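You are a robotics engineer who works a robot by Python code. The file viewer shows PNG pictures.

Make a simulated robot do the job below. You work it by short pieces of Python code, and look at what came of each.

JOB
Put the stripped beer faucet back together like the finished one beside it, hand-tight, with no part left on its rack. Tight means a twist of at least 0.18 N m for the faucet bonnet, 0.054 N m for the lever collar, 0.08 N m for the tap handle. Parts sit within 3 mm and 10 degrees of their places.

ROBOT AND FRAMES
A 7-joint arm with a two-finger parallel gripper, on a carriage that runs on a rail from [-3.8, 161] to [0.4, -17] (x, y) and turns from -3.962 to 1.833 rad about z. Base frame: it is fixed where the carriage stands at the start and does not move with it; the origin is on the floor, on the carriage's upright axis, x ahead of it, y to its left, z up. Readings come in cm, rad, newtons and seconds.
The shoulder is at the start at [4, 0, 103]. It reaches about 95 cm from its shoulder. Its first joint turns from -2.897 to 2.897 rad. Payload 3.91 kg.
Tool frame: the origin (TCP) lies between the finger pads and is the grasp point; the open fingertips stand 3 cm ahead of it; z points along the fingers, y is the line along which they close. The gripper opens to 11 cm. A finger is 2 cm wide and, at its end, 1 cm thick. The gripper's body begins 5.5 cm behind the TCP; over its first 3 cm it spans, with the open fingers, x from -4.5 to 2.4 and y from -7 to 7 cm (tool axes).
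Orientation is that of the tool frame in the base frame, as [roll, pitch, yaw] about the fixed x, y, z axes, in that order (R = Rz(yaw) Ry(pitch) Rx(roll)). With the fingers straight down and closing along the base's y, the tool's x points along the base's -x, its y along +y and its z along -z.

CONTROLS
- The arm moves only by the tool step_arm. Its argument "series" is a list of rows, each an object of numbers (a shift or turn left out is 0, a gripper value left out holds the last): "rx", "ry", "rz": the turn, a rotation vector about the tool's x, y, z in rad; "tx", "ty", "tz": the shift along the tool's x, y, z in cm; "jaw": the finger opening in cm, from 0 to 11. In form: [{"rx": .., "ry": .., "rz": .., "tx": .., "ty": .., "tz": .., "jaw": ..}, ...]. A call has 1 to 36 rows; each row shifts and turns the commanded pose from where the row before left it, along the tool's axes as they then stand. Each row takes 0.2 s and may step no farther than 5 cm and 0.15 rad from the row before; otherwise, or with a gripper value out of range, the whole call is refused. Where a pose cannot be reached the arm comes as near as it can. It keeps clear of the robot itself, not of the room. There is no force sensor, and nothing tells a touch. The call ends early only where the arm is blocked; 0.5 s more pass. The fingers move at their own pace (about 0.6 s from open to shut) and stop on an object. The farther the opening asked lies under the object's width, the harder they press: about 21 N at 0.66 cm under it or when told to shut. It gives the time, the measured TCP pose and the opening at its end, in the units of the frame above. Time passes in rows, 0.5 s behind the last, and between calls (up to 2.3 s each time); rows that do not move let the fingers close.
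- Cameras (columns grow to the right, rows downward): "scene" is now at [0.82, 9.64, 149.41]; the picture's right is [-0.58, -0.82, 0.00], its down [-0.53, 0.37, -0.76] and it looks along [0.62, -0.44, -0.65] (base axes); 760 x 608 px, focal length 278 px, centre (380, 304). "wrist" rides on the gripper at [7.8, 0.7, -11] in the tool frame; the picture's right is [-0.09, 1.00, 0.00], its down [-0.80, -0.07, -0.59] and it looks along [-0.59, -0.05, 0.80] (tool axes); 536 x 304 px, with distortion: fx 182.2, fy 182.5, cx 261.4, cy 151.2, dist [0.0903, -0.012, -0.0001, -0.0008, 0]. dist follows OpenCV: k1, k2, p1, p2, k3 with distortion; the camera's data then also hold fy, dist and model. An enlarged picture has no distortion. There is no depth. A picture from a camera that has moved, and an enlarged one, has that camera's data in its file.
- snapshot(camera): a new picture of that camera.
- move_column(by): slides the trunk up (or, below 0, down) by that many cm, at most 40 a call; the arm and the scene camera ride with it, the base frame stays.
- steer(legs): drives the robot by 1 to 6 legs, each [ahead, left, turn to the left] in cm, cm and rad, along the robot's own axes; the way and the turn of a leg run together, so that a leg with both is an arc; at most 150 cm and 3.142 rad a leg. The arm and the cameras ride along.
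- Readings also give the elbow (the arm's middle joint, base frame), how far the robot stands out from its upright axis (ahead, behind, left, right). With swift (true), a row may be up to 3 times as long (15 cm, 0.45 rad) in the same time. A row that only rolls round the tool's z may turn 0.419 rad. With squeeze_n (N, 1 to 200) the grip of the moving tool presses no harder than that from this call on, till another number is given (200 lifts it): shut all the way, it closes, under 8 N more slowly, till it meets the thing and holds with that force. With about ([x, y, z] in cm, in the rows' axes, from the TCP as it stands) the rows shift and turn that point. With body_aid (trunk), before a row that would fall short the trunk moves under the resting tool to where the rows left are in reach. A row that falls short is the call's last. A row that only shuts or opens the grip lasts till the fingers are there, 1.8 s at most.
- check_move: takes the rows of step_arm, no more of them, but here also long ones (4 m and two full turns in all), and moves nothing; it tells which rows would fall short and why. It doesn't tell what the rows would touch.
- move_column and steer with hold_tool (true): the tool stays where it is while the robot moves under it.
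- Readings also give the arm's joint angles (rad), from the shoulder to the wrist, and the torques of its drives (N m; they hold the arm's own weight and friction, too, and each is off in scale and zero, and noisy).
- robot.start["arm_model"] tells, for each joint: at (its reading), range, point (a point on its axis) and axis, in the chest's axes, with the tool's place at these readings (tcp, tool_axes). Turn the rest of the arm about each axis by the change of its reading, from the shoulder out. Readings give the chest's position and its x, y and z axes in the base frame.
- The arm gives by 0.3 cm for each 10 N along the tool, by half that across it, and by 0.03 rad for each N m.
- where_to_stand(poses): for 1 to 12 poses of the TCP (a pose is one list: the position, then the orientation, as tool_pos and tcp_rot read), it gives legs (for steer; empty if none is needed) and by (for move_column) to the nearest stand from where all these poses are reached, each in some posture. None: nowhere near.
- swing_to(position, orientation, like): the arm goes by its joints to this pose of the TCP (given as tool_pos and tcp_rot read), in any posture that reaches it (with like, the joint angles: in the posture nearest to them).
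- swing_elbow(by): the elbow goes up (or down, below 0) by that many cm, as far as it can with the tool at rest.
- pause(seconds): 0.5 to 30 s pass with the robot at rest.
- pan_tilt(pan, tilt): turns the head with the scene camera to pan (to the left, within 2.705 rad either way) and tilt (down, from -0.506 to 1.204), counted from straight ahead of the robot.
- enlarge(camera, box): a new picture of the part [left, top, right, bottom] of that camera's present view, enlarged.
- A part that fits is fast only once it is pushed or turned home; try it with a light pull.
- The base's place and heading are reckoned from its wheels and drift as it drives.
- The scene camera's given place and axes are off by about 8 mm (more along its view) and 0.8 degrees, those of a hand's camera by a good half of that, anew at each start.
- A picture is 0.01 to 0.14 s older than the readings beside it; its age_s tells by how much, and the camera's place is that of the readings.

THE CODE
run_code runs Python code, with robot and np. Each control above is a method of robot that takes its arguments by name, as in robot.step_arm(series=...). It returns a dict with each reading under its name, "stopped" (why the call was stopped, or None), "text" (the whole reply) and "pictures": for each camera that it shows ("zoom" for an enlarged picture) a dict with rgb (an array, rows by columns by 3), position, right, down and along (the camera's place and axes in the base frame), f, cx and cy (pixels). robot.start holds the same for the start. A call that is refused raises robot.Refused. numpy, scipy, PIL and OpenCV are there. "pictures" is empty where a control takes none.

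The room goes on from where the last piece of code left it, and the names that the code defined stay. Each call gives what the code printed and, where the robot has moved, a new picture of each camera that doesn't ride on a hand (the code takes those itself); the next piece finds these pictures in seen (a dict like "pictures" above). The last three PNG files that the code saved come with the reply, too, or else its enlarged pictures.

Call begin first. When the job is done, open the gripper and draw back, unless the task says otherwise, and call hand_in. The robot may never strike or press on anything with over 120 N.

Request:
begin()

```text
The code runs in /workdir/runs/start0.
t: 0.0
tool_pos: [19.79, -37.71, 120.22]
tcp_rot: [-3.141, 0.0, 3.141]
finger_gap: 11.01
joint angles: [1.597, 0.024, 0.435, 1.655, -0.01, 1.464, -1.162]
joint torques: [-0.03, -9.76, 0.28, -7.37, -0.05, 0.08, 0.0]
elbow: [5.39, -4.67, 140.83]
trunk travel left (down, up): [-47.5, 11.5]
robot x, y, heading: [-0.05, -0.14, -0.002]
stands out: [24.9, 20.9, 182.3, 44.7]
chest position: [0.04, 0.08, 103.04]
chest axes: [[1.0, 0.0, 0.0], [0.0, 1.0, 0.0], [0.0, 0.0, 1.0]]
head pan, tilt: [-0.616, 0.703]
at 0 s; pictures: scene
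```

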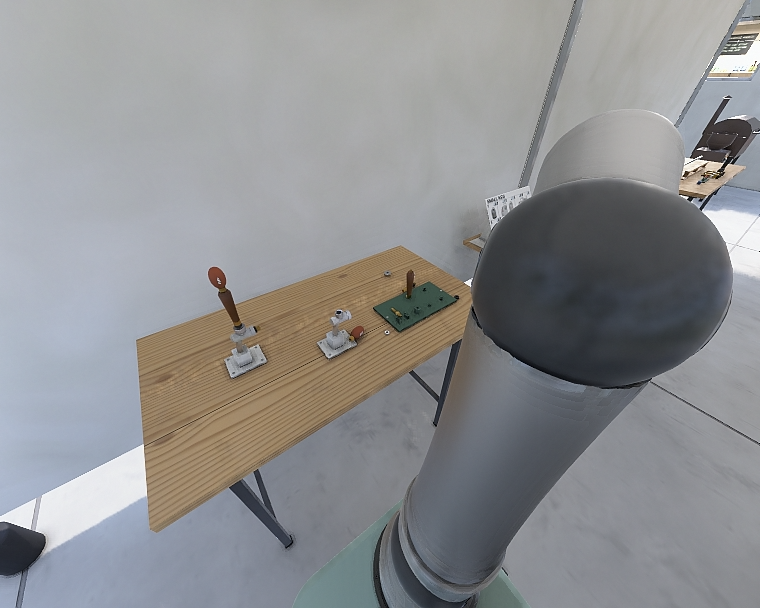

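```python
print(robot.start.keys())
print(robot.start['arm_model'])
from PIL import Image
def save(p,name):
    Image.fromarray(np.asarray(p['rgb']).astype(np.uint8)).save(name)
r1=robot.enlarge(camera='scene',box=[190,255,310,390])
r2=robot.enlarge(camera='scene',box=[305,285,405,365])
r3=robot.enlarge(camera='scene',box=[365,255,475,345])
print({k:v for k,v in r1['pictures']['zoom'].items() if k!='rgb'}, r1['pictures']['zoom']['rgb'].shape)
print(r1['text'])
```

```text
dict_keys(['stopped', 'text', 't', 'tool_pos', 'tcp_rot', 'finger_gap', 'joint angles', 'joint torques', 'elbow', 'trunk travel left (down, up)', 'robot x, y, heading', 'stands out', 'chest position', 'chest axes', 'head pan, tilt', 'pictures', 'arm_model'])
{'at': [1.59767, 0.02496, 0.43371, 1.65544, -0.01065, 1.46363, -1.16274], 'range': [[-2.86234, 2.86234], [-1.46608, 2.05949], [-2.56563, 2.56563], [0.03491, 2.56563], [-2.86234, 2.86234], [-2.00713, 2.00713], [-3.00197, 3.00197]], 'point': [[4.0, 0.0, -16.0], [4.0, 0.0, 0.0], [3.99, -0.29, 11.4], [5.47, -4.42, 37.9], [10.14, -15.32, 40.43], [19.79, -37.66, 37.81], [19.79, -37.66, 30.81]], 'axis': [[0.0, 0.0, -1.0], [0.9996, -0.0269, 0.0], [-0.0007, -0.025, 0.9997], [0.9183, 0.3956, 0.0105], [0.3944, -0.9127, -0.1071], [0.9179, 0.3967, -0.0001], [-0.0001, 0.0, -1.0]], 'slides': [False, False, False, False, False, False, False], 'tcp': [19.79, -37.66, 17.31], 'tool_axes': [[-1.0, 0.0002, 0.0001], [0.0002, 1.0, 0.0], [-0.0001, 0.0, -1.0]]}
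{'position': array([  0.82,   9.64, 149.41]), 'right': array([-0.5783, -0.8158,  0.    ]), 'down': array([-0.5279,  0.3742, -0.7624]), 'along': array([ 0.622 , -0.4409, -0.6471]), 'f': 1252.5, 'cx': 965.5, 'cy': 220.7, 'age_s': 0.03} (608, 760, 3)
4.50 times; it has an f, cx and cy of its own
at 0 s; pictures: 002_zoom.png, 003_zoom.png, 004_zoom.png
```

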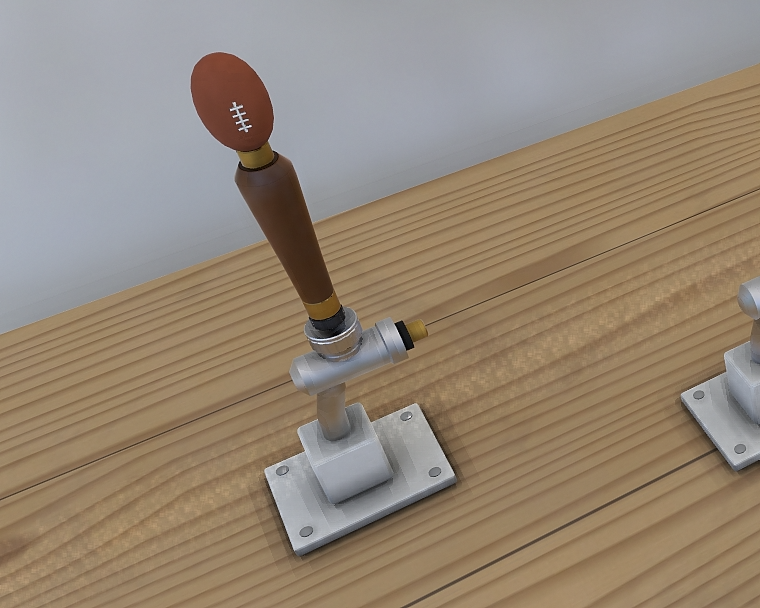

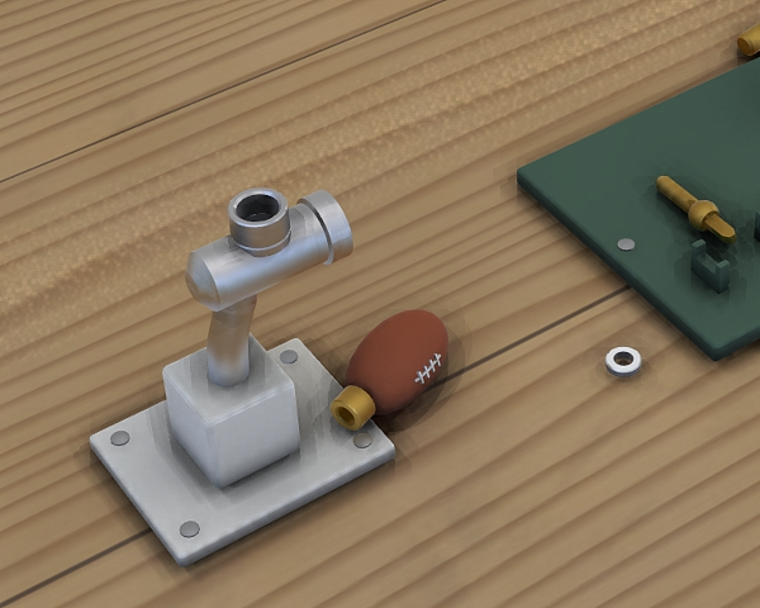

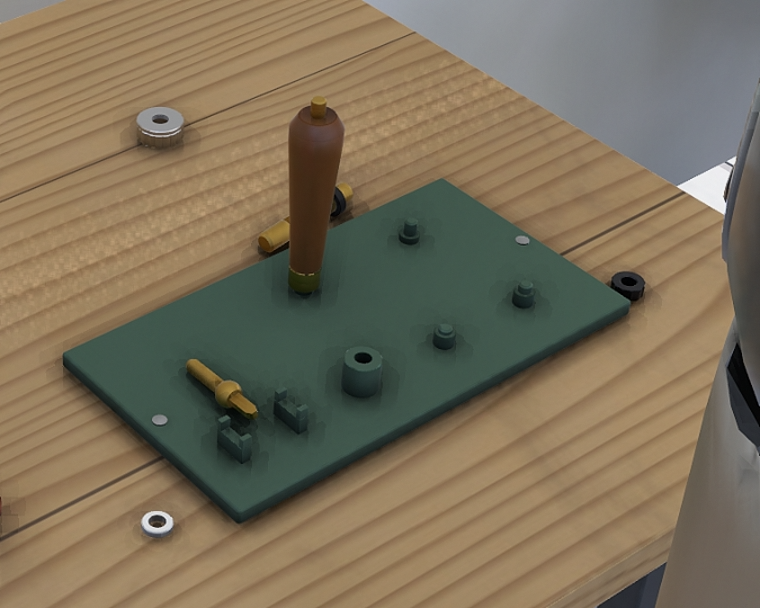

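```python
r1=robot.enlarge(camera='scene',box=[455,170,555,260])
r2=robot.enlarge(camera='scene',box=[215,300,275,350])
r=robot.snapshot(camera='wrist')
save(r['pictures']['wrist'],'w.png')
save(r1['pictures']['zoom'],'a.png');save(r2['pictures']['zoom'],'b.png')
print({k:v for k,v in r['pictures']['wrist'].items() if k!='rgb'})
print(r['text'])
```

```text
{'position': array([ 11.99, -36.96, 131.36]), 'right': array([ 0.089 ,  0.996 , -0.0012]), 'down': array([ 0.8014, -0.0708,  0.5939]), 'along': array([ 0.5915, -0.0538, -0.8046]), 'f': 182.2, 'cx': 261.4, 'cy': 151.2, 'fy': 182.5, 'dist': array([ 0.0903, -0.012 , -0.0001, -0.0008,  0.    ]), 'model': 'radial', 'age_s': 0.027}
taken
at 0 s; pictures: w.png, a.png, b.png
```

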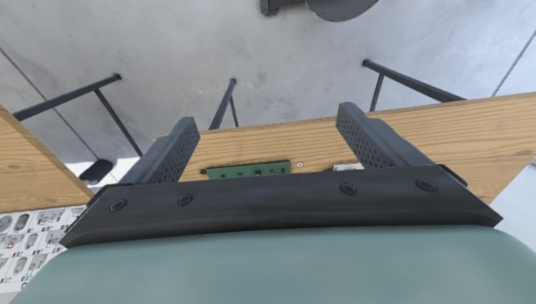

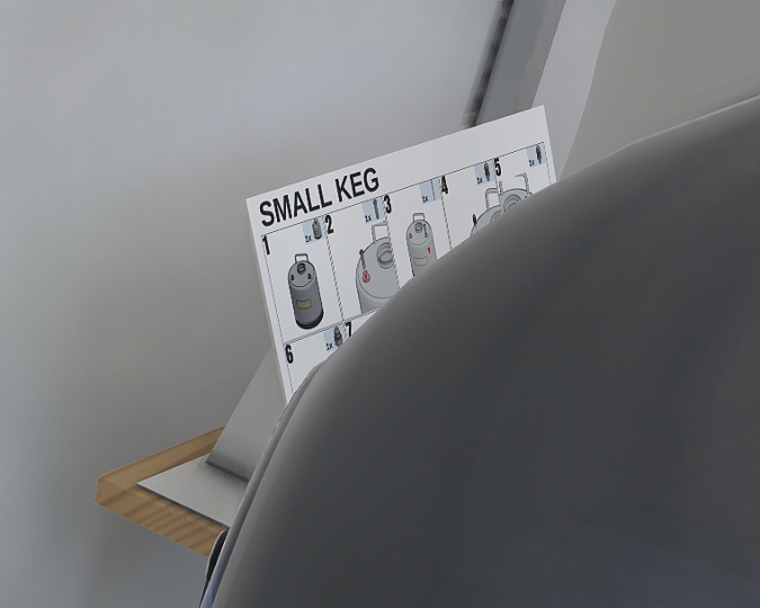

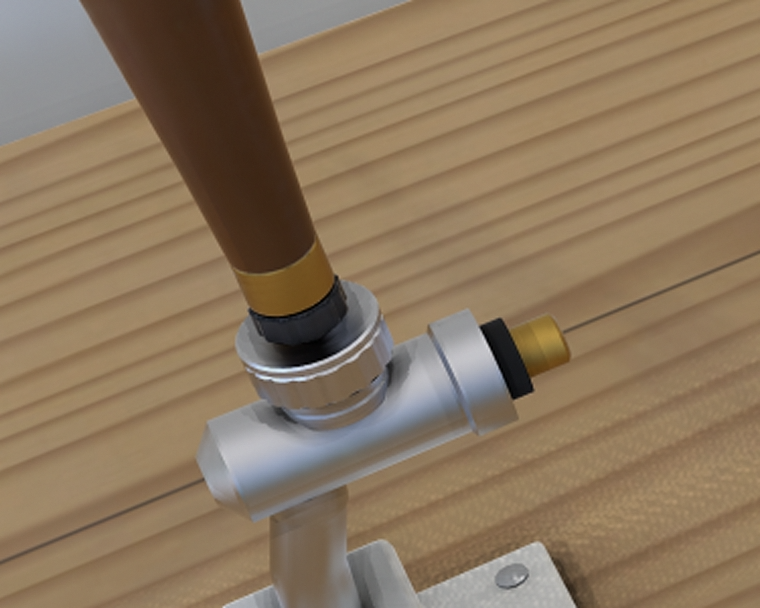

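```python
import cv2, json, pickle
from scipy.spatial.transform import Rotation as Rot
from scipy.optimize import least_squares
np.set_printoptions(precision=3,suppress=True,linewidth=160)
def ray(p,u,v):
    if 'dist' in p and p.get('dist') is not None:
        K=np.array([[p['f'],0,p['cx']],[0,p.get('fy',p['f']),p['cy']],[0,0,1]])
        x,y=cv2.undistortPoints(np.array([[[u,v]]],float),K,np.array(p['dist'],float))[0,0]
    else:
        x=(u-p['cx'])/p['f'];y=(v-p['cy'])/p.get('fy',p['f'])
    d=np.array(p['along'])+x*np.array(p['right'])+y*np.array(p['down'])
    return np.array(p['position'],float),d/np.linalg.norm(d)
def onz(p,u,v,z):
    o,d=ray(p,u,v);return o+d*(z-o[2])/d[2]
def proj(p,X):
    X=np.atleast_2d(X)-np.array(p['position'])
    x=X@np.array(p['right']);y=X@np.array(p['down']);z=X@np.array(p['along'])
    x=x/z;y=y/z
    if 'dist' in p and p.get('dist') is not None:
        k1,k2,p1,p2,k3=p['dist'];r2=x*x+y*y;s=1+k1*r2+k2*r2*r2+k3*r2**3
        x,y=x*s+2*p1*x*y+p2*(r2+2*x*x),y*s+p1*(r2+2*y*y)+2*p2*x*y
    return np.stack([x*p['f']+p['cx'],y*p.get('fy',p['f'])+p['cy']],1)
def tri(obs):
    A=np.zeros((3,3));b=np.zeros(3)
    for p,u,v in obs:
        o,d=ray(p,u,v);M=np.eye(3)-np.outer(d,d);A+=M;b+=M@o
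    X=np.linalg.solve(A,b)
    return X,[round(float(np.linalg.norm(np.cross(X-ray(p,u,v)[0],ray(p,u,v)[1]))),3) for p,u,v in obs]
S0=robot.start['pictures']['scene']
Z0a=robot.enlarge(camera='scene',box=[305,285,405,365])['pictures']['zoom']
Z0b=robot.enlarge(camera='scene',box=[365,255,475,345])['pictures']['zoom']
Z0c=robot.enlarge(camera='scene',box=[190,255,310,390])['pictures']['zoom']
r=robot.move_column(by=-22)
print(r['text'])
r=robot.snapshot(camera='scene');S1=r['pictures']['scene'];save(S1,'a.png')
```

```text
t: 3.2
tool_pos: [19.87, -37.74, 98.31]
tcp_rot: [-3.141, 0.0, 3.141]
finger_gap: 11.01
joint angles: [1.609, 0.026, 0.447, 1.655, -0.01, 1.464, -1.162]
joint torques: [-0.2, -9.77, -0.06, -6.94, -0.05, -0.01, -0.05]
elbow: [5.44, -4.16, 118.95]
trunk travel left (down, up): [-25.5, 33.5]
robot x, y, heading: [-0.05, -0.14, -0.002]
stands out: [24.9, 20.9, 182.3, 44.7]
chest position: [0.04, -0.04, 81.05]
chest axes: [[1.0, 0.0, 0.0], [0.0, 1.0, 0.0], [0.0, 0.0, 1.0]]
head pan, tilt: [-0.616, 0.703]
at 3 s; pictures: scene, a.png
```

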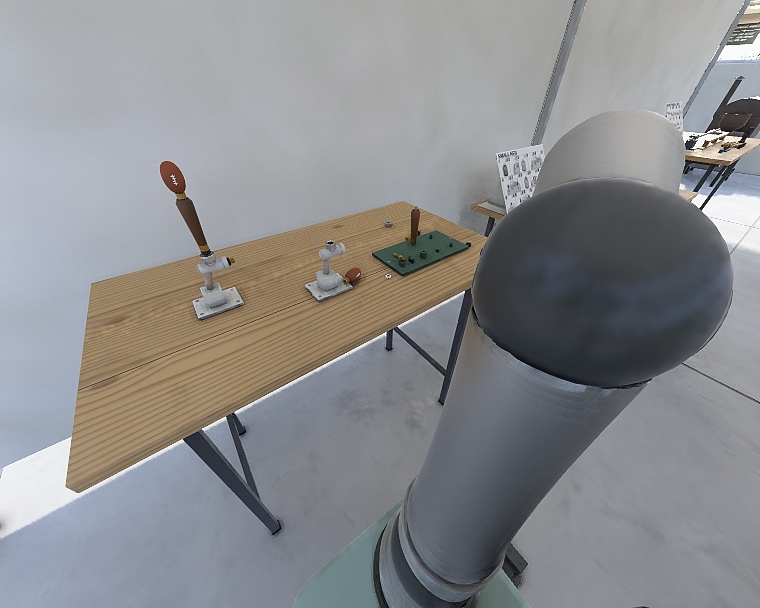

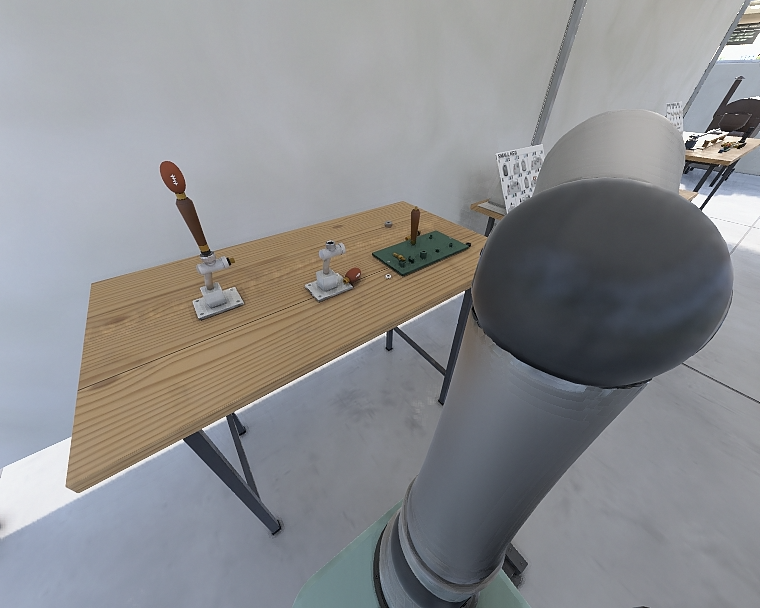

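```python
Z1a=robot.enlarge(camera='scene',box=[295,230,395,310])['pictures']['zoom']
Z1b=robot.enlarge(camera='scene',box=[365,195,485,290])['pictures']['zoom']
Z1c=robot.enlarge(camera='scene',box=[120,155,300,325])['pictures']['zoom']
```

```text
at 3 s; pictures: 014_zoom.png, 015_zoom.png, 016_zoom.png
```

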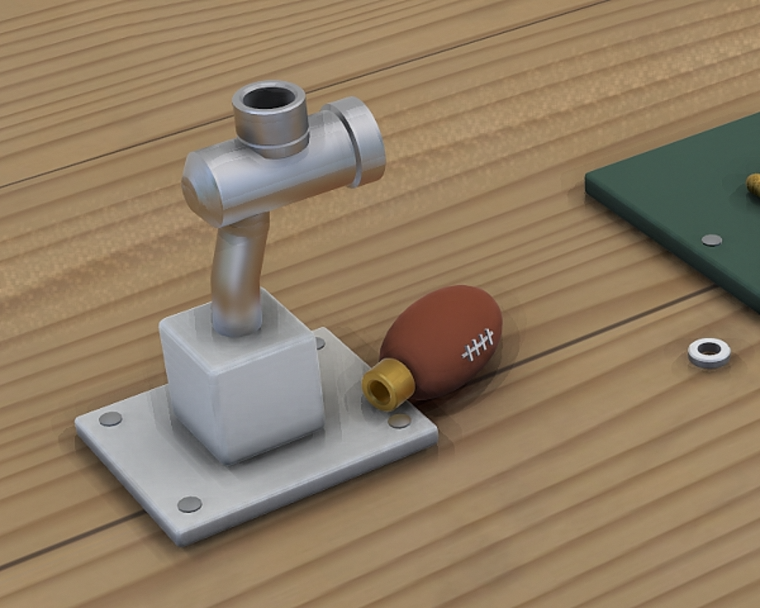

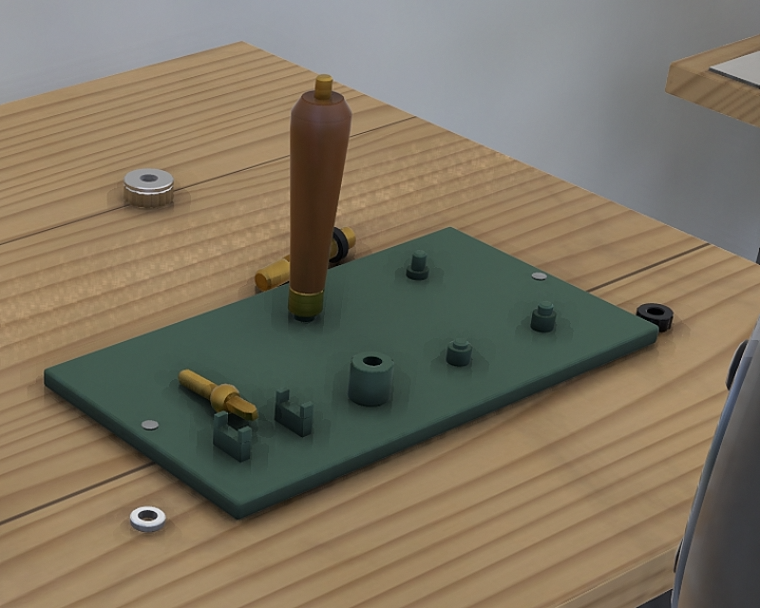

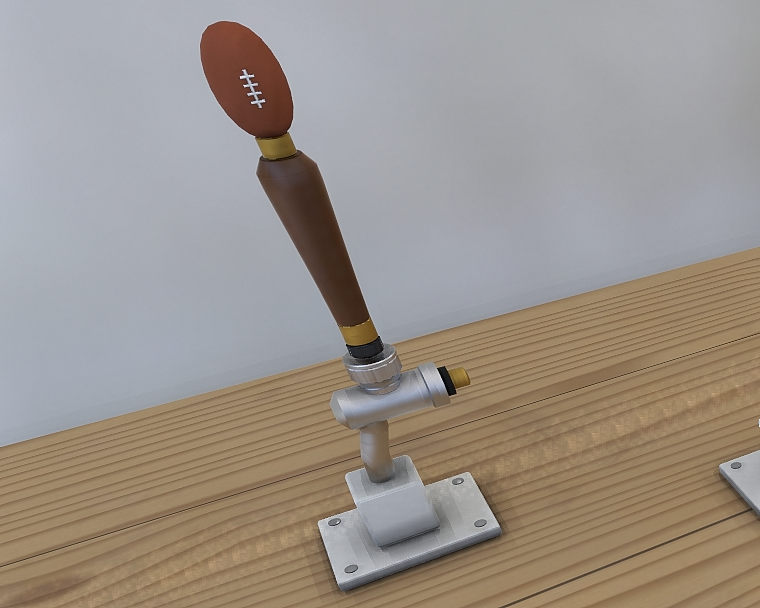

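```python
pts={'top':[(Z0a,259,207),(Z1a,269,97)],
'scrFL':[(Z0a,189,528),(Z1a,190,504)],'scrBL':[(Z0a,120,438),(Z1a,110,419)],'scrFR':[(Z0a,362,440),(Z1a,399,421)],
'washer':[(Z0a,623,358),(Z1a,709,349)],'fballhole':[(Z0a,347,412),(Z1a,380,391)],
'bonnet':[(Z0b,160,119),(Z1b,149,178)],'htop':[(Z0b,319,100),(Z1b,324,77)],'collar':[(Z0b,628,281),(Z1b,655,311)],
'rs1':[(Z0b,160,420),(Z1b,150,425)],'rs2':[(Z0b,522,240),(Z1b,539,276)],'leverball':[(Z0b,229,393),(Z1b,225,397)],
'levertop':[(Z0b,191,364),(Z1b,183,375)],'plfront':[(Z0b,264,243),(Z1b,261,283)],'plback':[(Z0b,350,190),(Z1b,353,235)],
'refball':[(Z0c,240,117),(Z1c,252,88)],'refscr':[(Z0c,306,531),(Z1c,351,568)],'refscr2':[(Z0c,434,471),(Z1c,480,523)],'refpl':[(Z0c,423,328),(Z1c,465,376)],
'tabFL':[(S0,153,529),(S1,70,487)],'tabBL':[(S0,137,340),(S1,91,283)],'tabBR':[(S0,401,246),(S1,403,202)]}
P0={}
for k,o in pts.items():
    X,e=tri(o);P0[k]=X;print(k,X,e)
```

```text
top [ 55.851 -15.042  96.102] [0.025, 0.025]
scrFL [52.548 -8.979 84.928] [0.076, 0.076]
scrBL [58.426 -8.875 84.82 ] [0.057, 0.057]
scrFR [ 52.625 -16.799  84.855] [0.04, 0.04]
washer [ 50.703 -28.487  84.224] [0.001, 0.001]
fballhole [ 53.934 -16.882  85.301] [0.018, 0.018]
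bonnet [ 78.265 -49.078  84.172] [0.011, 0.011]
htop [ 60.411 -45.624  96.457] [0.031, 0.031]
collar [ 50.531 -60.753  84.092] [0.063, 0.063]
rs1 [ 55.884 -32.482  84.725] [0.009, 0.009]
rs2 [ 56.434 -58.43   84.281] [0.046, 0.046]
leverball [ 54.843 -36.01   85.482] [0.032, 0.032]
levertop [ 58.078 -36.074  85.082] [0.027, 0.027]
plfront [ 65.397 -46.957  83.536] [0.014, 0.014]
plback [ 65.706 -53.638  84.29 ] [0.013, 0.013]
refball [ 64.38    9.547 112.316] [0.135, 0.135]
refscr [62.169 15.763 84.969] [0.15, 0.15]
refscr2 [62.476  7.9   84.708] [0.127, 0.127]
refpl [65.546  5.194 93.662] [0.104, 0.104]
tabFL [35.399 36.763 84.089] [0.188, 0.188]
tabBL [93.51  37.556 84.155] [0.121, 0.121]
tabBR [ 96.465 -70.901  81.637] [0.088, 0.088]
at 3 s; pictures: none, as the robot has not moved
```

```python
AM=robot.start['arm_model']
q_at=np.array(AM['at']);PTS=np.array(AM['point']);AX=np.array(AM['axis']);AX/=np.linalg.norm(AX,axis=1)[:,None]
QR=np.array(AM['range']);TCP0=np.array(AM['tcp']);R00=np.array(AM['tool_axes']).T
def fk_chest(q,full=False):
    R=np.eye(3);t=np.zeros(3);js=[];axs=[]
    for i in range(7):
        js.append(R@PTS[i]+t);axs.append(R@AX[i])
        Ri=Rot.from_rotvec(AX[i]*(q[i]-q_at[i])).as_matrix()
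        t=t+R@(PTS[i]-Ri@PTS[i]);R=R@Ri
    if full:return R@TCP0+t,R@R00,np.array(js),np.array(axs)
    return R@TCP0+t,R@R00
def fk(q,cp,cR,full=False):
    o=fk_chest(q,True)
    if full:return cR@o[0]+cp,cR@o[1],o[2]@cR.T+cp,o[3]@cR.T
    return cR@o[0]+cp,cR@o[1]
def ik(p,R,q0,cp,cR,w=0.02):
    q0=np.clip(q0,QR[:,0]+1e-3,QR[:,1]-1e-3)
    def f(q):
        a,b=fk(q,cp,cR)
        return np.r_[a-p,20*Rot.from_matrix(b@R.T).as_rotvec(),w*(q-q0)]
    s=least_squares(f,q0,bounds=(QR[:,0],QR[:,1]))
    return s.x,np.linalg.norm(s.fun[:6])
def eul2R(e):return Rot.from_euler('xyz',e).as_matrix()
def R2eul(R):return Rot.from_matrix(R).as_euler('xyz')
def Rz(a):return Rot.from_rotvec([0,0,a]).as_matrix()
def Ry(a):return Rot.from_rotvec([0,a,0]).as_matrix()
def Rx(a):return Rot.from_rotvec([a,0,0]).as_matrix()
RD=np.diag([-1.,1,-1])
class St:pass
st=St()
def upd(r):
    st.r=r;st.p=np.array(r['tool_pos'],float);st.R=eul2R(r['tcp_rot']);st.q=np.array(r['joint angles']);st.tau=np.array(r['joint torques'])
    st.gap=r['finger_gap'];st.cp=np.array(r['chest position']);st.cR=np.array(r['chest axes']).T
    return r
r=upd(robot.pause(seconds=0.5))
print(r['tool_pos'],r['tcp_rot'],r['joint angles'],r['joint torques'])
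print(fk(st.q,st.cp,st.cR))
print(fk_chest(np.zeros(7),True))
for nm,p in [('top',[55.9,-15,100]),('bonnet',[78.3,-49,87]),('collar',[50.5,-60.7,87]),('pl',[65.5,-52,87]),('hi',[55.9,-15,120])]:
    print(nm,robot.where_to_stand(poses=[p+[np.pi,0,np.pi]])['text'])
```

```text
[19.88, -37.73, 98.27] [-3.141, 0.0, 3.141] [1.609, 0.026, 0.447, 1.655, -0.01, 1.463, -1.162] [-0.08, -9.73, -0.04, -7.35, 0.0, 0.06, -0.05]
(array([ 19.918, -37.702,  98.343]), array([[-1.   , -0.001,  0.001],
       [-0.001,  1.   ,  0.   ],
       [-0.001,  0.   , -1.   ]]))
(array([ 3.995,  0.003, 94.492]), array([[ 1., -0., -0.],
       [ 0.,  1.,  0.],
       [ 0., -0.,  1.]]), array([[  4.   ,   0.   , -16.   ],
       [  4.   ,   0.   ,   0.   ],
       [  4.006,  -0.002,  11.404],
       [  7.783,   0.002,  37.997],
       [  3.998,   0.005,  49.517],
       [  3.998,   0.001,  73.992],
       [  3.997,   0.002,  80.992]]), array([[ 0.,  0., -1.],
       [ 0.,  1.,  0.],
       [ 0., -0.,  1.],
       [-0.,  1., -0.],
       [ 0., -0.,  1.],
       [-0.,  1., -0.],
       [-0.,  0.,  1.]]))
top legs: []
by: 20.0
bonnet legs: None
by: None
collar legs: [[0.41, -17.41, 0.0]]
by: 20.0
pl legs: [[0.41, -17.41, 0.0]]
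by: 20.0
hi legs: [[0.22, -9.26, 0.0]]
by: 30.0
at 4 s; pictures: scene
```

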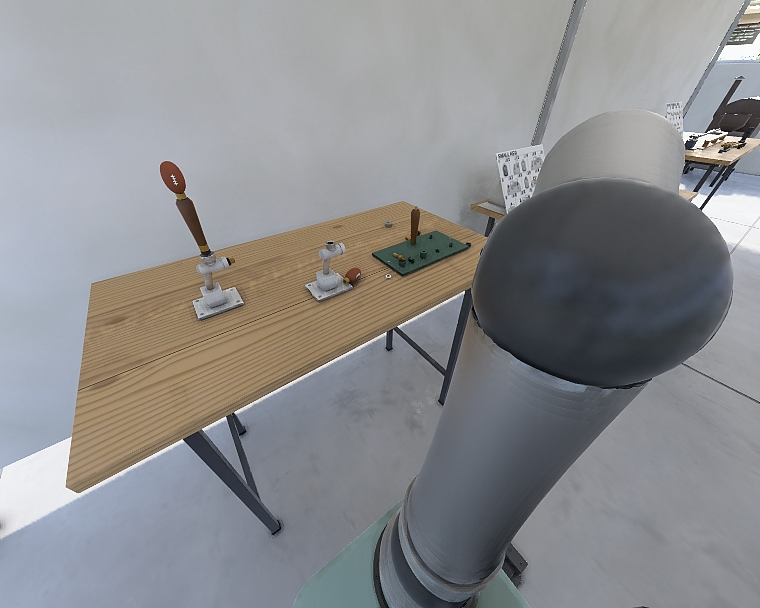

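```python
r=robot.move_column(by=22)
r=robot.steer(legs=[[0.39,-16.8,0]]);upd(r);print(r['text'])
r=robot.pan_tilt(pan=-0.35,tilt=0.75);upd(r)
```

```text
t: 8.5
tool_pos: [20.02, -54.39, 120.23]
tcp_rot: [-3.141, -0.001, 3.136]
finger_gap: 11.01
joint angles: [1.6, 0.026, 0.436, 1.653, -0.01, 1.466, -1.162]
joint torques: [0.28, -9.75, 0.06, -7.09, -0.13, 0.03, 0.02]
elbow: [6.06, -20.99, 140.84]
trunk travel left (down, up): [-47.4, 11.6]
robot x, y, heading: [0.46, -16.64, -0.01]
stands out: [24.9, 20.9, 198.9, 44.7]
chest position: [0.43, -16.72, 103.05]
chest axes: [[1.0, -0.0049, -0.0002], [0.0049, 1.0, 0.0001], [0.0002, -0.0001, 1.0]]
head pan, tilt: [-0.616, 0.703]
at 10 s; pictures: scene
```

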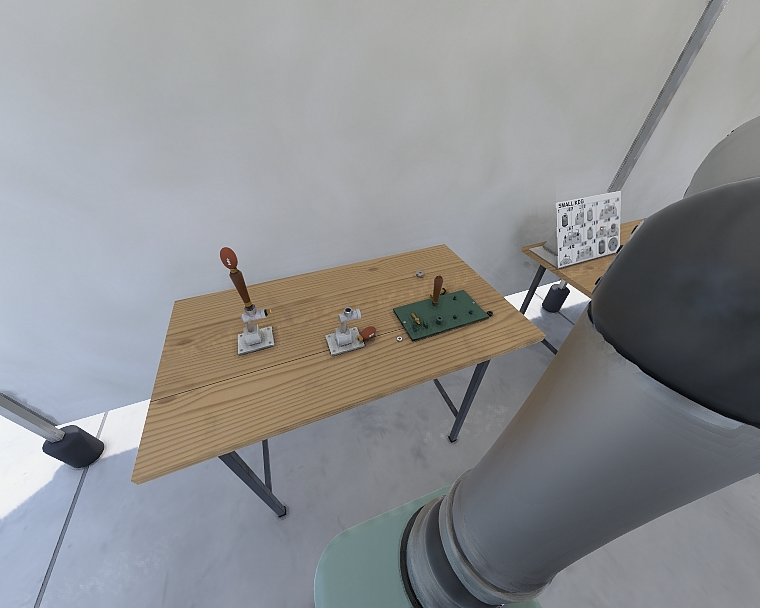

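```python
def sync():
    st.pc=st.p.copy();st.Rc=st.R.copy()
def mkrows(p0,R0,p1,R1,ds=4.0,da=0.12,jaw=None,n=None):
    p1=np.array(p1,float)
    rv=Rot.from_matrix(R0.T@R1).as_rotvec()
    if n is None:n=max(1,int(np.ceil(max(np.linalg.norm(p1-p0)/ds,np.linalg.norm(rv)/da)-1e-9)))
    rows=[];R=R0.copy();dR=Rot.from_rotvec(rv/n).as_matrix()
    for i in range(n):
        t=R.T@(p1-p0)/n
        row=dict(tx=float(t[0]),ty=float(t[1]),tz=float(t[2]),rx=float(rv[0]/n),ry=float(rv[1]/n),rz=float(rv[2]/n))
        if jaw is not None:row['jaw']=float(jaw)
        rows.append(row);R=R@dR
    return rows
def runrows(rows,**kw):
    r=None
    for i in range(0,len(rows),36):
        r=upd(robot.step_arm(series=rows[i:i+36],**kw))
        if r['stopped']:
            print('STOPPED:',r['stopped']);sync();return r
        for w in rows[i:i+36]:
            st.pc=st.pc+st.Rc@np.array([w.get('tx',0),w.get('ty',0),w.get('tz',0)])
            st.Rc=st.Rc@Rot.from_rotvec([w.get('rx',0),w.get('ry',0),w.get('rz',0)]).as_matrix()
    return r
def err():
    return st.p-st.pc,Rot.from_matrix(st.R@st.Rc.T).as_rotvec()
def goto(p=None,R=None,jaw=None,ds=4.0,da=0.12,v=False,**kw):
    if p is None:p=st.pc
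    if R is None:R=st.Rc
    r=runrows(mkrows(st.pc,st.Rc,p,R,ds,da,jaw),**kw)
    if v:show()
    return r
def show():
    e=err();print('p',st.p,'e',e[0],e[1],'gap',st.gap,'q',st.q,'tau',st.tau)
def wrist():
    p=robot.snapshot(camera='wrist')['pictures']['wrist'];p['tp']=st.p.copy();p['tR']=st.R.copy();return p
def zoom(box,cam='wrist'):
    p=robot.enlarge(camera=cam,box=[int(round(b)) for b in box])['pictures']['zoom'];p['tp']=st.p.copy();p['tR']=st.R.copy();return p
sync()
rows=mkrows(st.pc,st.Rc,[55,-20,112],RD)
print(robot.check_move(series=rows)['text'])
r=goto([55,-20,112],RD,v=True);print(r['text'],r['pictures'].keys())
W=wrist();save(W,'w.png')
```

```text
every row is in reach
p [ 54.8  -20.11 112.03] e [-0.2  -0.11  0.03] [-0.003  0.003 -0.006] gap 11.01 q [ 0.716  0.412  0.888  1.531 -0.325  1.356  0.204] tau [  0.35 -14.85   3.26  -7.25   0.06  -0.01  -0.06]
t: 12.8
tool_pos: [54.8, -20.11, 112.03]
tcp_rot: [-3.139, -0.003, 3.136]
finger_gap: 11.01
joint angles: [0.716, 0.412, 0.888, 1.531, -0.325, 1.356, 0.204]
joint torques: [0.35, -14.85, 3.26, -7.25, 0.06, -0.01, -0.06]
elbow: [19.29, -26.29, 137.07]
joints allow a turn about the tool's z of: [2.967, -3.84]
trunk travel left (down, up): [-47.4, 11.6]
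robot x, y, heading: [0.61, -16.72, -0.004]
stands out: [59.1, 20.9, 199.0, 21.6]
chest position: [0.37, -16.76, 102.93]
chest axes: [[1.0, -0.005, 0.0003], [0.005, 1.0, 0.0001], [-0.0003, -0.0001, 1.0]]
head pan, tilt: [-0.351, 0.75] dict_keys([])
at 13 s; pictures: scene, w.png
```

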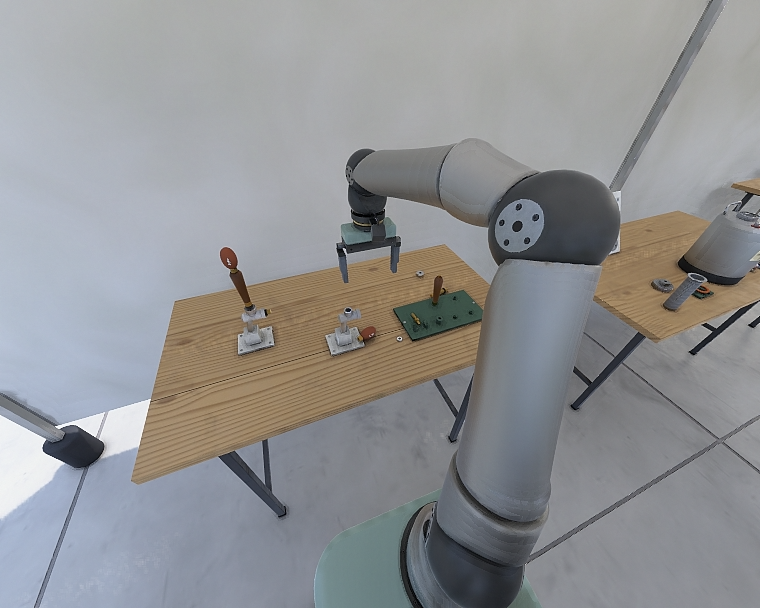

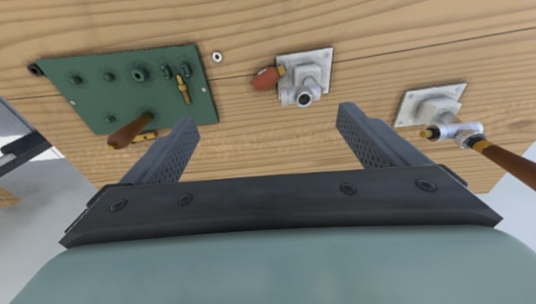

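```python
a=zoom([240,40,350,115]);b=zoom([90,40,230,155]);c=zoom([315,190,425,290],'scene')
print(a['rgb'].shape,{k:v for k,v in a.items() if k!='rgb'})
```

```text
(306, 536, 3) {'position': array([ 46.89, -19.43, 123.17]), 'right': array([ 0.094,  0.996, -0.002]), 'down': array([ 0.802, -0.074,  0.592]), 'along': array([ 0.59 , -0.057, -0.806]), 'f': 771.9, 'cx': 129.3, 'cy': 456.0, 'age_s': 0.046, 'tp': array([ 54.8 , -20.11, 112.03]), 'tR': array([[-1.   ,  0.006, -0.003],
       [ 0.006,  1.   , -0.003],
       [ 0.003, -0.003, -1.   ]])}
at 13 s; pictures: 032_zoom.png, 033_zoom.png, 034_zoom.png
```

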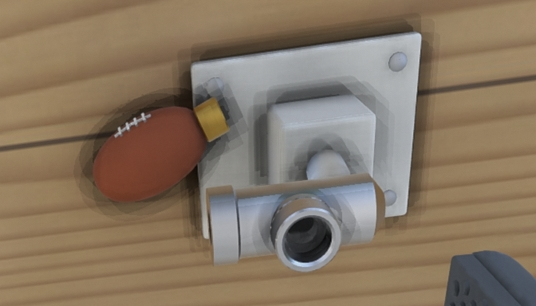

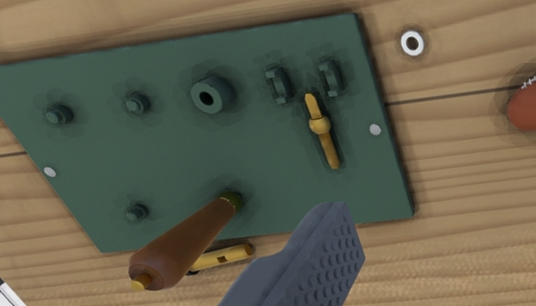

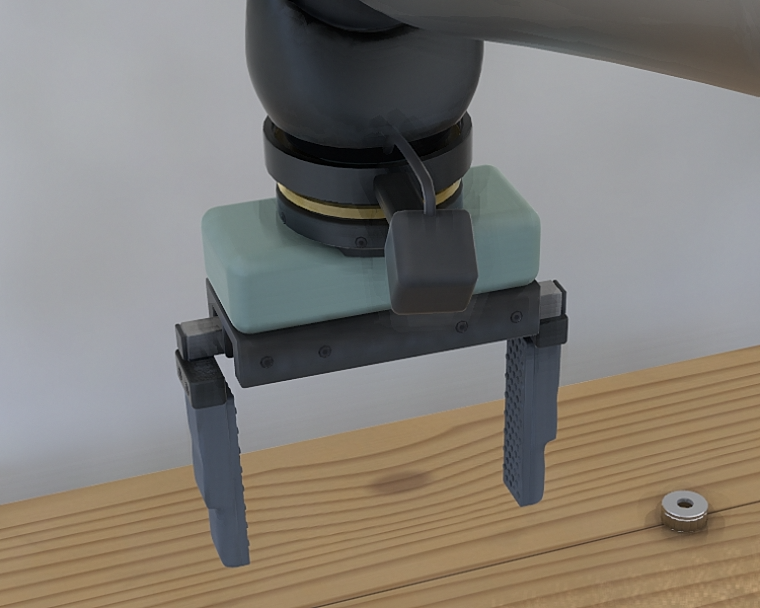

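```python
import time
def rel(p):
    Rc=np.stack([p['right'],p['down'],p['along']],1)
    return p['tR'].T@(p['position']-p['tp']),p['tR'].T@Rc
print(rel(W))
for i in range(4):
    t0=time.time();r=upd(robot.pause(seconds=0.5));print(time.time()-t0,r['tool_pos'],r['tcp_rot'],r['joint angles'],r['joint torques'],r['chest position'])
t0=time.time();a=zoom([240,40,330,91]);print(time.time()-t0,a['f'],a['rgb'].shape)
print(robot.snapshot(camera='wrist').keys())
for k in range(3):
    goto(st.pc+[0,0,1],v=True);W=wrist();print(rel(W)[0],rel(W)[1].ravel(),fk(st.q,st.cp,st.cR)[0]-st.p)
```

```text
(array([  7.947,   0.607, -11.118]), array([[-0.088, -0.801, -0.592],
       [ 0.996, -0.071, -0.052],
       [-0.001, -0.595,  0.804]]))
0.2963390350341797 [54.83, -20.11, 112.06] [-3.141, -0.001, 3.136] [0.717, 0.41, 0.89, 1.531, -0.323, 1.354, 0.202] [0.48, -15.17, 3.32, -6.83, 0.05, 0.07, -0.06] [0.4, -16.75, 102.93]
0.18499326705932617 [54.82, -20.11, 112.07] [-3.141, -0.001, 3.136] [0.717, 0.41, 0.89, 1.531, -0.323, 1.354, 0.202] [0.24, -14.84, 3.27, -6.99, -0.06, 0.06, 0.01] [0.4, -16.75, 102.93]
0.21596837043762207 [54.82, -20.11, 112.07] [-3.141, -0.001, 3.136] [0.717, 0.41, 0.89, 1.531, -0.323, 1.354, 0.202] [0.27, -14.99, 3.08, -6.67, 0.01, 0.1, -0.03] [0.4, -16.75, 102.93]
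0.17815637588500977 [54.83, -20.11, 112.07] [-3.141, -0.001, 3.136] [0.717, 0.41, 0.89, 1.531, -0.323, 1.354, 0.202] [0.04, -15.01, 3.14, -6.98, -0.03, 0.09, -0.01] [0.4, -16.75, 102.93]
0.49567699432373047 1104.5 (306, 536, 3)
dict_keys(['stopped', 'text', 'taken', 'pictures'])
p [ 54.9  -19.93 113.17] e [-0.1   0.07  0.17] [-0.001  0.001 -0.006] gap 11.01 q [ 0.712  0.407  0.89   1.506 -0.318  1.381  0.199] tau [ -0.52 -14.57   2.74  -7.04  -0.1    0.14  -0.03]
[  7.804   0.56  -10.913] [-0.088 -0.8   -0.593  0.996 -0.071 -0.051 -0.001 -0.595  0.804] [-0.013 -0.179 -0.064]
p [ 55.07 -20.08 114.12] e [ 0.07 -0.08  0.12] [-0.001  0.001 -0.006] gap 11.01 q [ 0.707  0.405  0.888  1.48  -0.316  1.405  0.194] tau [ -0.29 -14.86   2.95  -7.11   0.04   0.13  -0.07]
[  7.824   0.58  -10.943] [-0.088 -0.799 -0.595  0.996 -0.071 -0.052 -0.001 -0.597  0.802] [-0.055 -0.12  -0.07 ]
p [ 55.   -19.97 115.09] e [-0.    0.03  0.09] [-0.001  0.001 -0.006] gap 11.01 q [ 0.703  0.4    0.888  1.459 -0.309  1.429  0.19 ] tau [  0.18 -14.67   2.97  -6.94  -0.03   0.03  -0.01]
[  7.964   0.579 -11.082] [-0.087 -0.8   -0.594  0.996 -0.07  -0.052 -0.    -0.596  0.803] [-0.057 -0.093 -0.104]
at 17 s; pictures: scene, 039_zoom.png
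```

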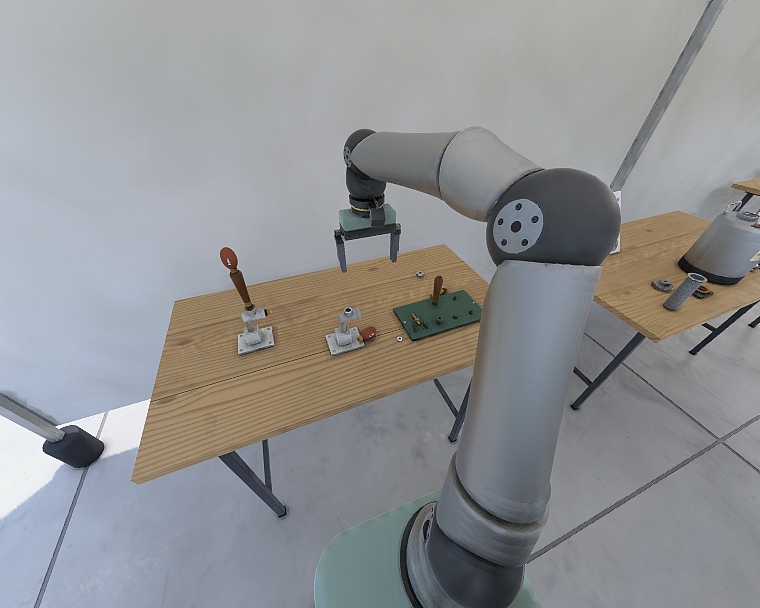

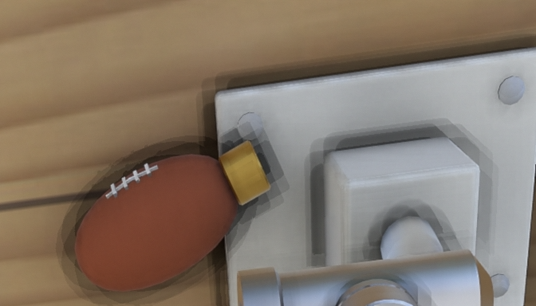

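```python
from scipy import ndimage as ndi
def sample(p,X):
    sh=X.shape[:-1];uv=proj(p,X.reshape(-1,3)).astype(np.float32)
    im=np.asarray(p['rgb']).astype(np.float32)
    o=np.stack([ndi.map_coordinates(im[...,c],[uv[:,1],uv[:,0]],order=1,mode='constant',cval=0) for c in range(3)],-1)
    return o.reshape(sh+(3,))
def rect(p,c,half=2.0,n=400,e1=(0,-1,0),e2=(-1,0,0)):
    # picture of the plane through c: right=e1, down=e2 (default: as seen from the robot)
    if np.isscalar(half):half=(half,half)
    s=np.linspace(-half[0],half[0],n);t=np.linspace(-half[1],half[1],int(round(n*half[1]/half[0])))
    X=np.array(c,float)+s[None,:,None]*np.array(e1,float)+t[:,None,None]*np.array(e2,float)
    return sample(p,X).clip(0,255).astype(np.uint8)
def zoomat(X,cam='wrist',k=6,base=None):
    if base is None:base=wrist() if cam=='wrist' else robot.snapshot(camera='scene')['pictures']['scene']
    u,v=proj(base,X)[0];H,Wd=base['rgb'].shape[:2]
    w=Wd/k/2;h=H/k/2
    if cam=='wrist':w*=0.98;h*=0.98
    u=np.clip(u,w,Wd-w);v=np.clip(v,h,H-h)
    return zoom([u-w,v-h,u+w,v+h],cam)
def tile(ims,cols=3,name='t.png',scale=1):
    ims=[np.asarray(i['rgb']) if isinstance(i,dict) else i for i in ims]
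    h=max(i.shape[0] for i in ims);w=max(i.shape[1] for i in ims);rows=(len(ims)+cols-1)//cols
    o=np.zeros((rows*(h+3),cols*(w+3),3),np.uint8)
    for k,i in enumerate(ims):o[(k//cols)*(h+3):(k//cols)*(h+3)+i.shape[0],(k%cols)*(w+3):(k%cols)*(w+3)+i.shape[1]]=i
    if scale!=1:o=cv2.resize(o,None,fx=scale,fy=scale,interpolation=cv2.INTER_CUBIC)
    Image.fromarray(o).save(name)
goto([55,-24,104],RD,v=True)
W=wrist()
F={'top':P0['top'],'washer':P0['washer'],'scrFL':P0['scrFL'],'rs1':P0['rs1']}
zs={k:zoomat(X,base=W) for k,X in F.items()}
tile([rect(zs[k],F[k],2.0,300) for k in F],4);save(W,'w.png');tile(list(zs.values()),2,'z.png')
```

```text
p [ 54.95 -23.95 104.39] e [-0.05  0.05  0.39] [-0.001  0.001 -0.006] gap 11.01 q [ 0.761  0.483  0.841  1.66  -0.384  1.175  0.176] tau [  0.45 -15.99   3.12  -6.77  -0.06   0.01  -0.08]
at 18 s; pictures: scene, t.png, w.png, z.png
```

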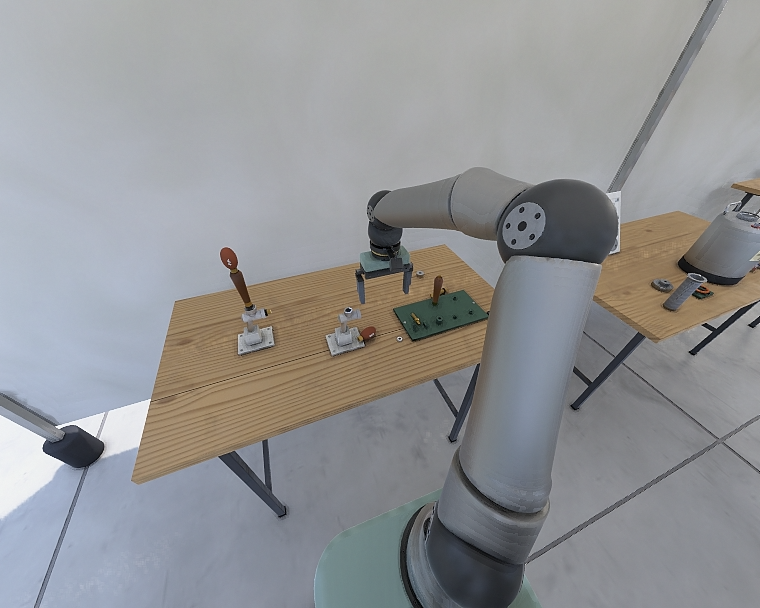

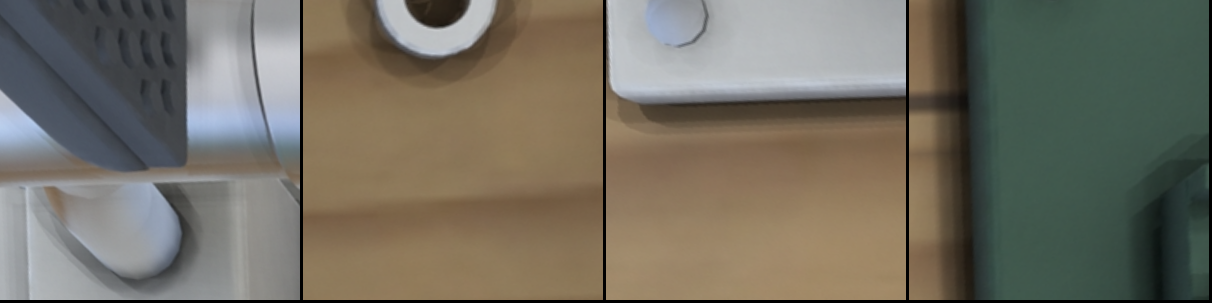

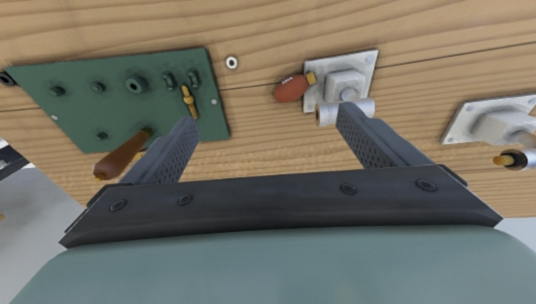

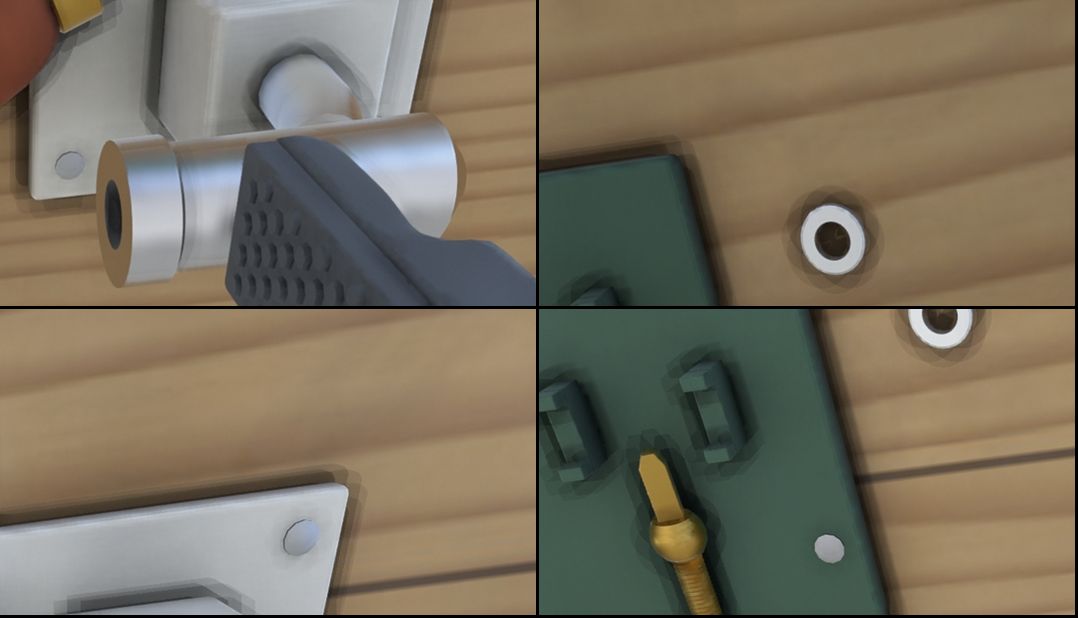

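```python
def settle(s=0.5):
    return upd(robot.pause(seconds=s))
F={}
F['washer']=onz(zs['washer'],833-539,240,84.2)
F['rs1']=onz(zs['rs1'],829-539,548-309,84.7)
F['scrFL']=onz(zs['scrFL'],301,538-309,84.8)
F['scrBR']=onz(zs['top'],69,165,84.8)
F['scrBL']=np.array([F['scrBR'][0],F['scrFL'][1],84.8])
F['top']=P0['top']+F['scrFL']-P0['scrFL']
F['rs2']=onz(W,54,117,84.7)
print(F)
CAL=[]
def grab():
    settle()
    W=wrist();d=dict(W=W,p=st.p.copy(),R=st.R.copy(),pc=st.pc.copy(),Rc=st.Rc.copy(),q=st.q.copy(),cp=st.cp.copy(),cR=st.cR.copy(),z={})
    for k,X in F.items():
        if (X-W['position'])@W['along']<3:continue
        u,v=proj(W,X)[0]
        if 8<u<528 and 8<v<185:d['z'][k]=zoomat(X,base=W)
    CAL.append(d);return d
plan=[([55,-24,104],0,0),([52,-20,108],0,0),([56,-28,105],0.8,0),([57,-28,106],1.57,0),([60,-26,106],2.5,0),([57,-28,106],1.2,0.3),([53,-21,106],0,-0.3),([54,-19,105],-0.8,0),([56,-19,106],-1.57,0),([60,-20,106],-2.5,0),([56,-19,106],-1.4,0.3),([55,-22,106],0,0.35)]
for p,yaw,tl in plan:
    r=goto(p,Rz(yaw)@Ry(tl)@RD)
    if r['stopped']:break
    d=grab();show()
tile([d['W'] for d in CAL],3,'t.png')
```

```text
{'washer': array([ 52.766, -28.254,  84.2  ]), 'rs1': array([ 58.344, -32.405,  84.7  ]), 'scrFL': array([54.378, -7.842, 84.8  ]), 'scrBR': array([ 60.799, -15.88 ,  84.8  ]), 'scrBL': array([60.799, -7.842, 84.8  ]), 'top': array([ 57.681, -13.904,  95.974]), 'rs2': array([ 59.159, -59.638,  84.7  ])}
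p [ 54.98 -23.97 104.42] e [-0.02  0.03  0.42] [-0.001  0.001 -0.006] gap 11.01 q [ 0.761  0.482  0.841  1.66  -0.384  1.175  0.176] tau [  0.1  -16.1    3.57  -6.49  -0.05   0.07  -0.07]
p [ 52.29 -19.89 108.04] e [0.29 0.11 0.04] [-0.001  0.001 -0.006] gap 11.01 q [ 0.791  0.37   0.923  1.707 -0.312  1.222  0.209] tau [ -0.28 -13.04   2.59  -6.68  -0.01   0.06   0.03]
p [ 56.19 -28.   105.13] e [0.19 0.   0.13] [ 0.002  0.    -0.003] gap 11.01 q [ 0.902  0.595  1.014  1.576 -0.52   1.267 -0.607] tau [  0.24 -17.45   4.82  -5.88  -0.01   0.07  -0.01]
p [ 56.81 -28.12 106.12] e [-0.19 -0.12  0.12] [ 0.     0.001 -0.001] gap 11.01 q [ 0.953  0.693  1.173  1.524 -0.646  1.36  -1.297] tau [ -0.08 -17.78   5.77  -5.97  -0.07   0.07   0.04]
p [ 60.06 -26.13 106.2 ] e [ 0.06 -0.13  0.2 ] [ 0.001  0.002 -0.   ] gap 11.01 q [ 0.885  0.86   1.321  1.41  -0.829  1.494 -2.105] tau [ -0.01 -19.5    6.76  -5.05  -0.04   0.04   0.01]
p [ 57.21 -28.16 106.11] e [ 0.21 -0.16  0.11] [-0.001  0.001  0.   ] gap 11.01 q [ 0.735  0.644  0.983  1.484 -0.778  1.496 -0.866] tau [  0.11 -18.23   5.03  -6.05  -0.34   0.29  -0.06]
p [ 53.03 -20.93 106.01] e [0.03 0.07 0.01] [ 0.003  0.003 -0.002] gap 11.01 q [ 0.951  0.251  0.984  1.927 -0.284  0.791  0.155] tau [  0.18 -10.27   2.09  -7.22  -0.09  -0.26  -0.05]
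p [ 53.98 -18.95 105.13] e [-0.02  0.05  0.13] [-0.     0.005 -0.006] gap 11.01 q [ 0.616  0.405  0.745  1.695 -0.295  1.162  1.007] tau [  0.12 -15.59   2.4   -6.66  -0.05   0.03  -0.06]
p [ 56.1  -18.81 106.1 ] e [0.1  0.19 0.1 ] [-0.002 -0.002 -0.004] gap 11.01 q [ 0.471  0.414  0.581  1.606 -0.241  1.196  1.728] tau [ -0.09 -16.72   2.09  -7.16  -0.04   0.03  -0.06]
p [ 59.9  -20.03 105.89] e [-0.1  -0.03 -0.11] [-0.002  0.001 -0.004] gap 11.01 q [ 0.316  0.49   0.38   1.449 -0.187  1.237  2.583] tau [  0.11 -19.67   1.78  -7.02  -0.06   0.05  -0.07]
p [ 56.16 -18.96 106.04] e [0.16 0.04 0.04] [-0.003 -0.003 -0.002] gap 11.01 q [ 0.674  0.504  0.735  1.56  -0.038  1.243  1.415] tau [ -0.35 -17.8    3.4   -6.87   0.31   0.11  -0.01]
p [ 55.02 -21.99 105.98] e [ 0.02  0.01 -0.02] [0.005 0.003 0.001] gap 11.01 q [ 0.648  0.707  0.932  1.37  -0.461  1.679  0.279] tau [ -0.04 -19.87   4.63  -5.91   0.1    0.41   0.05]
at 48 s; pictures: scene, t.png
```

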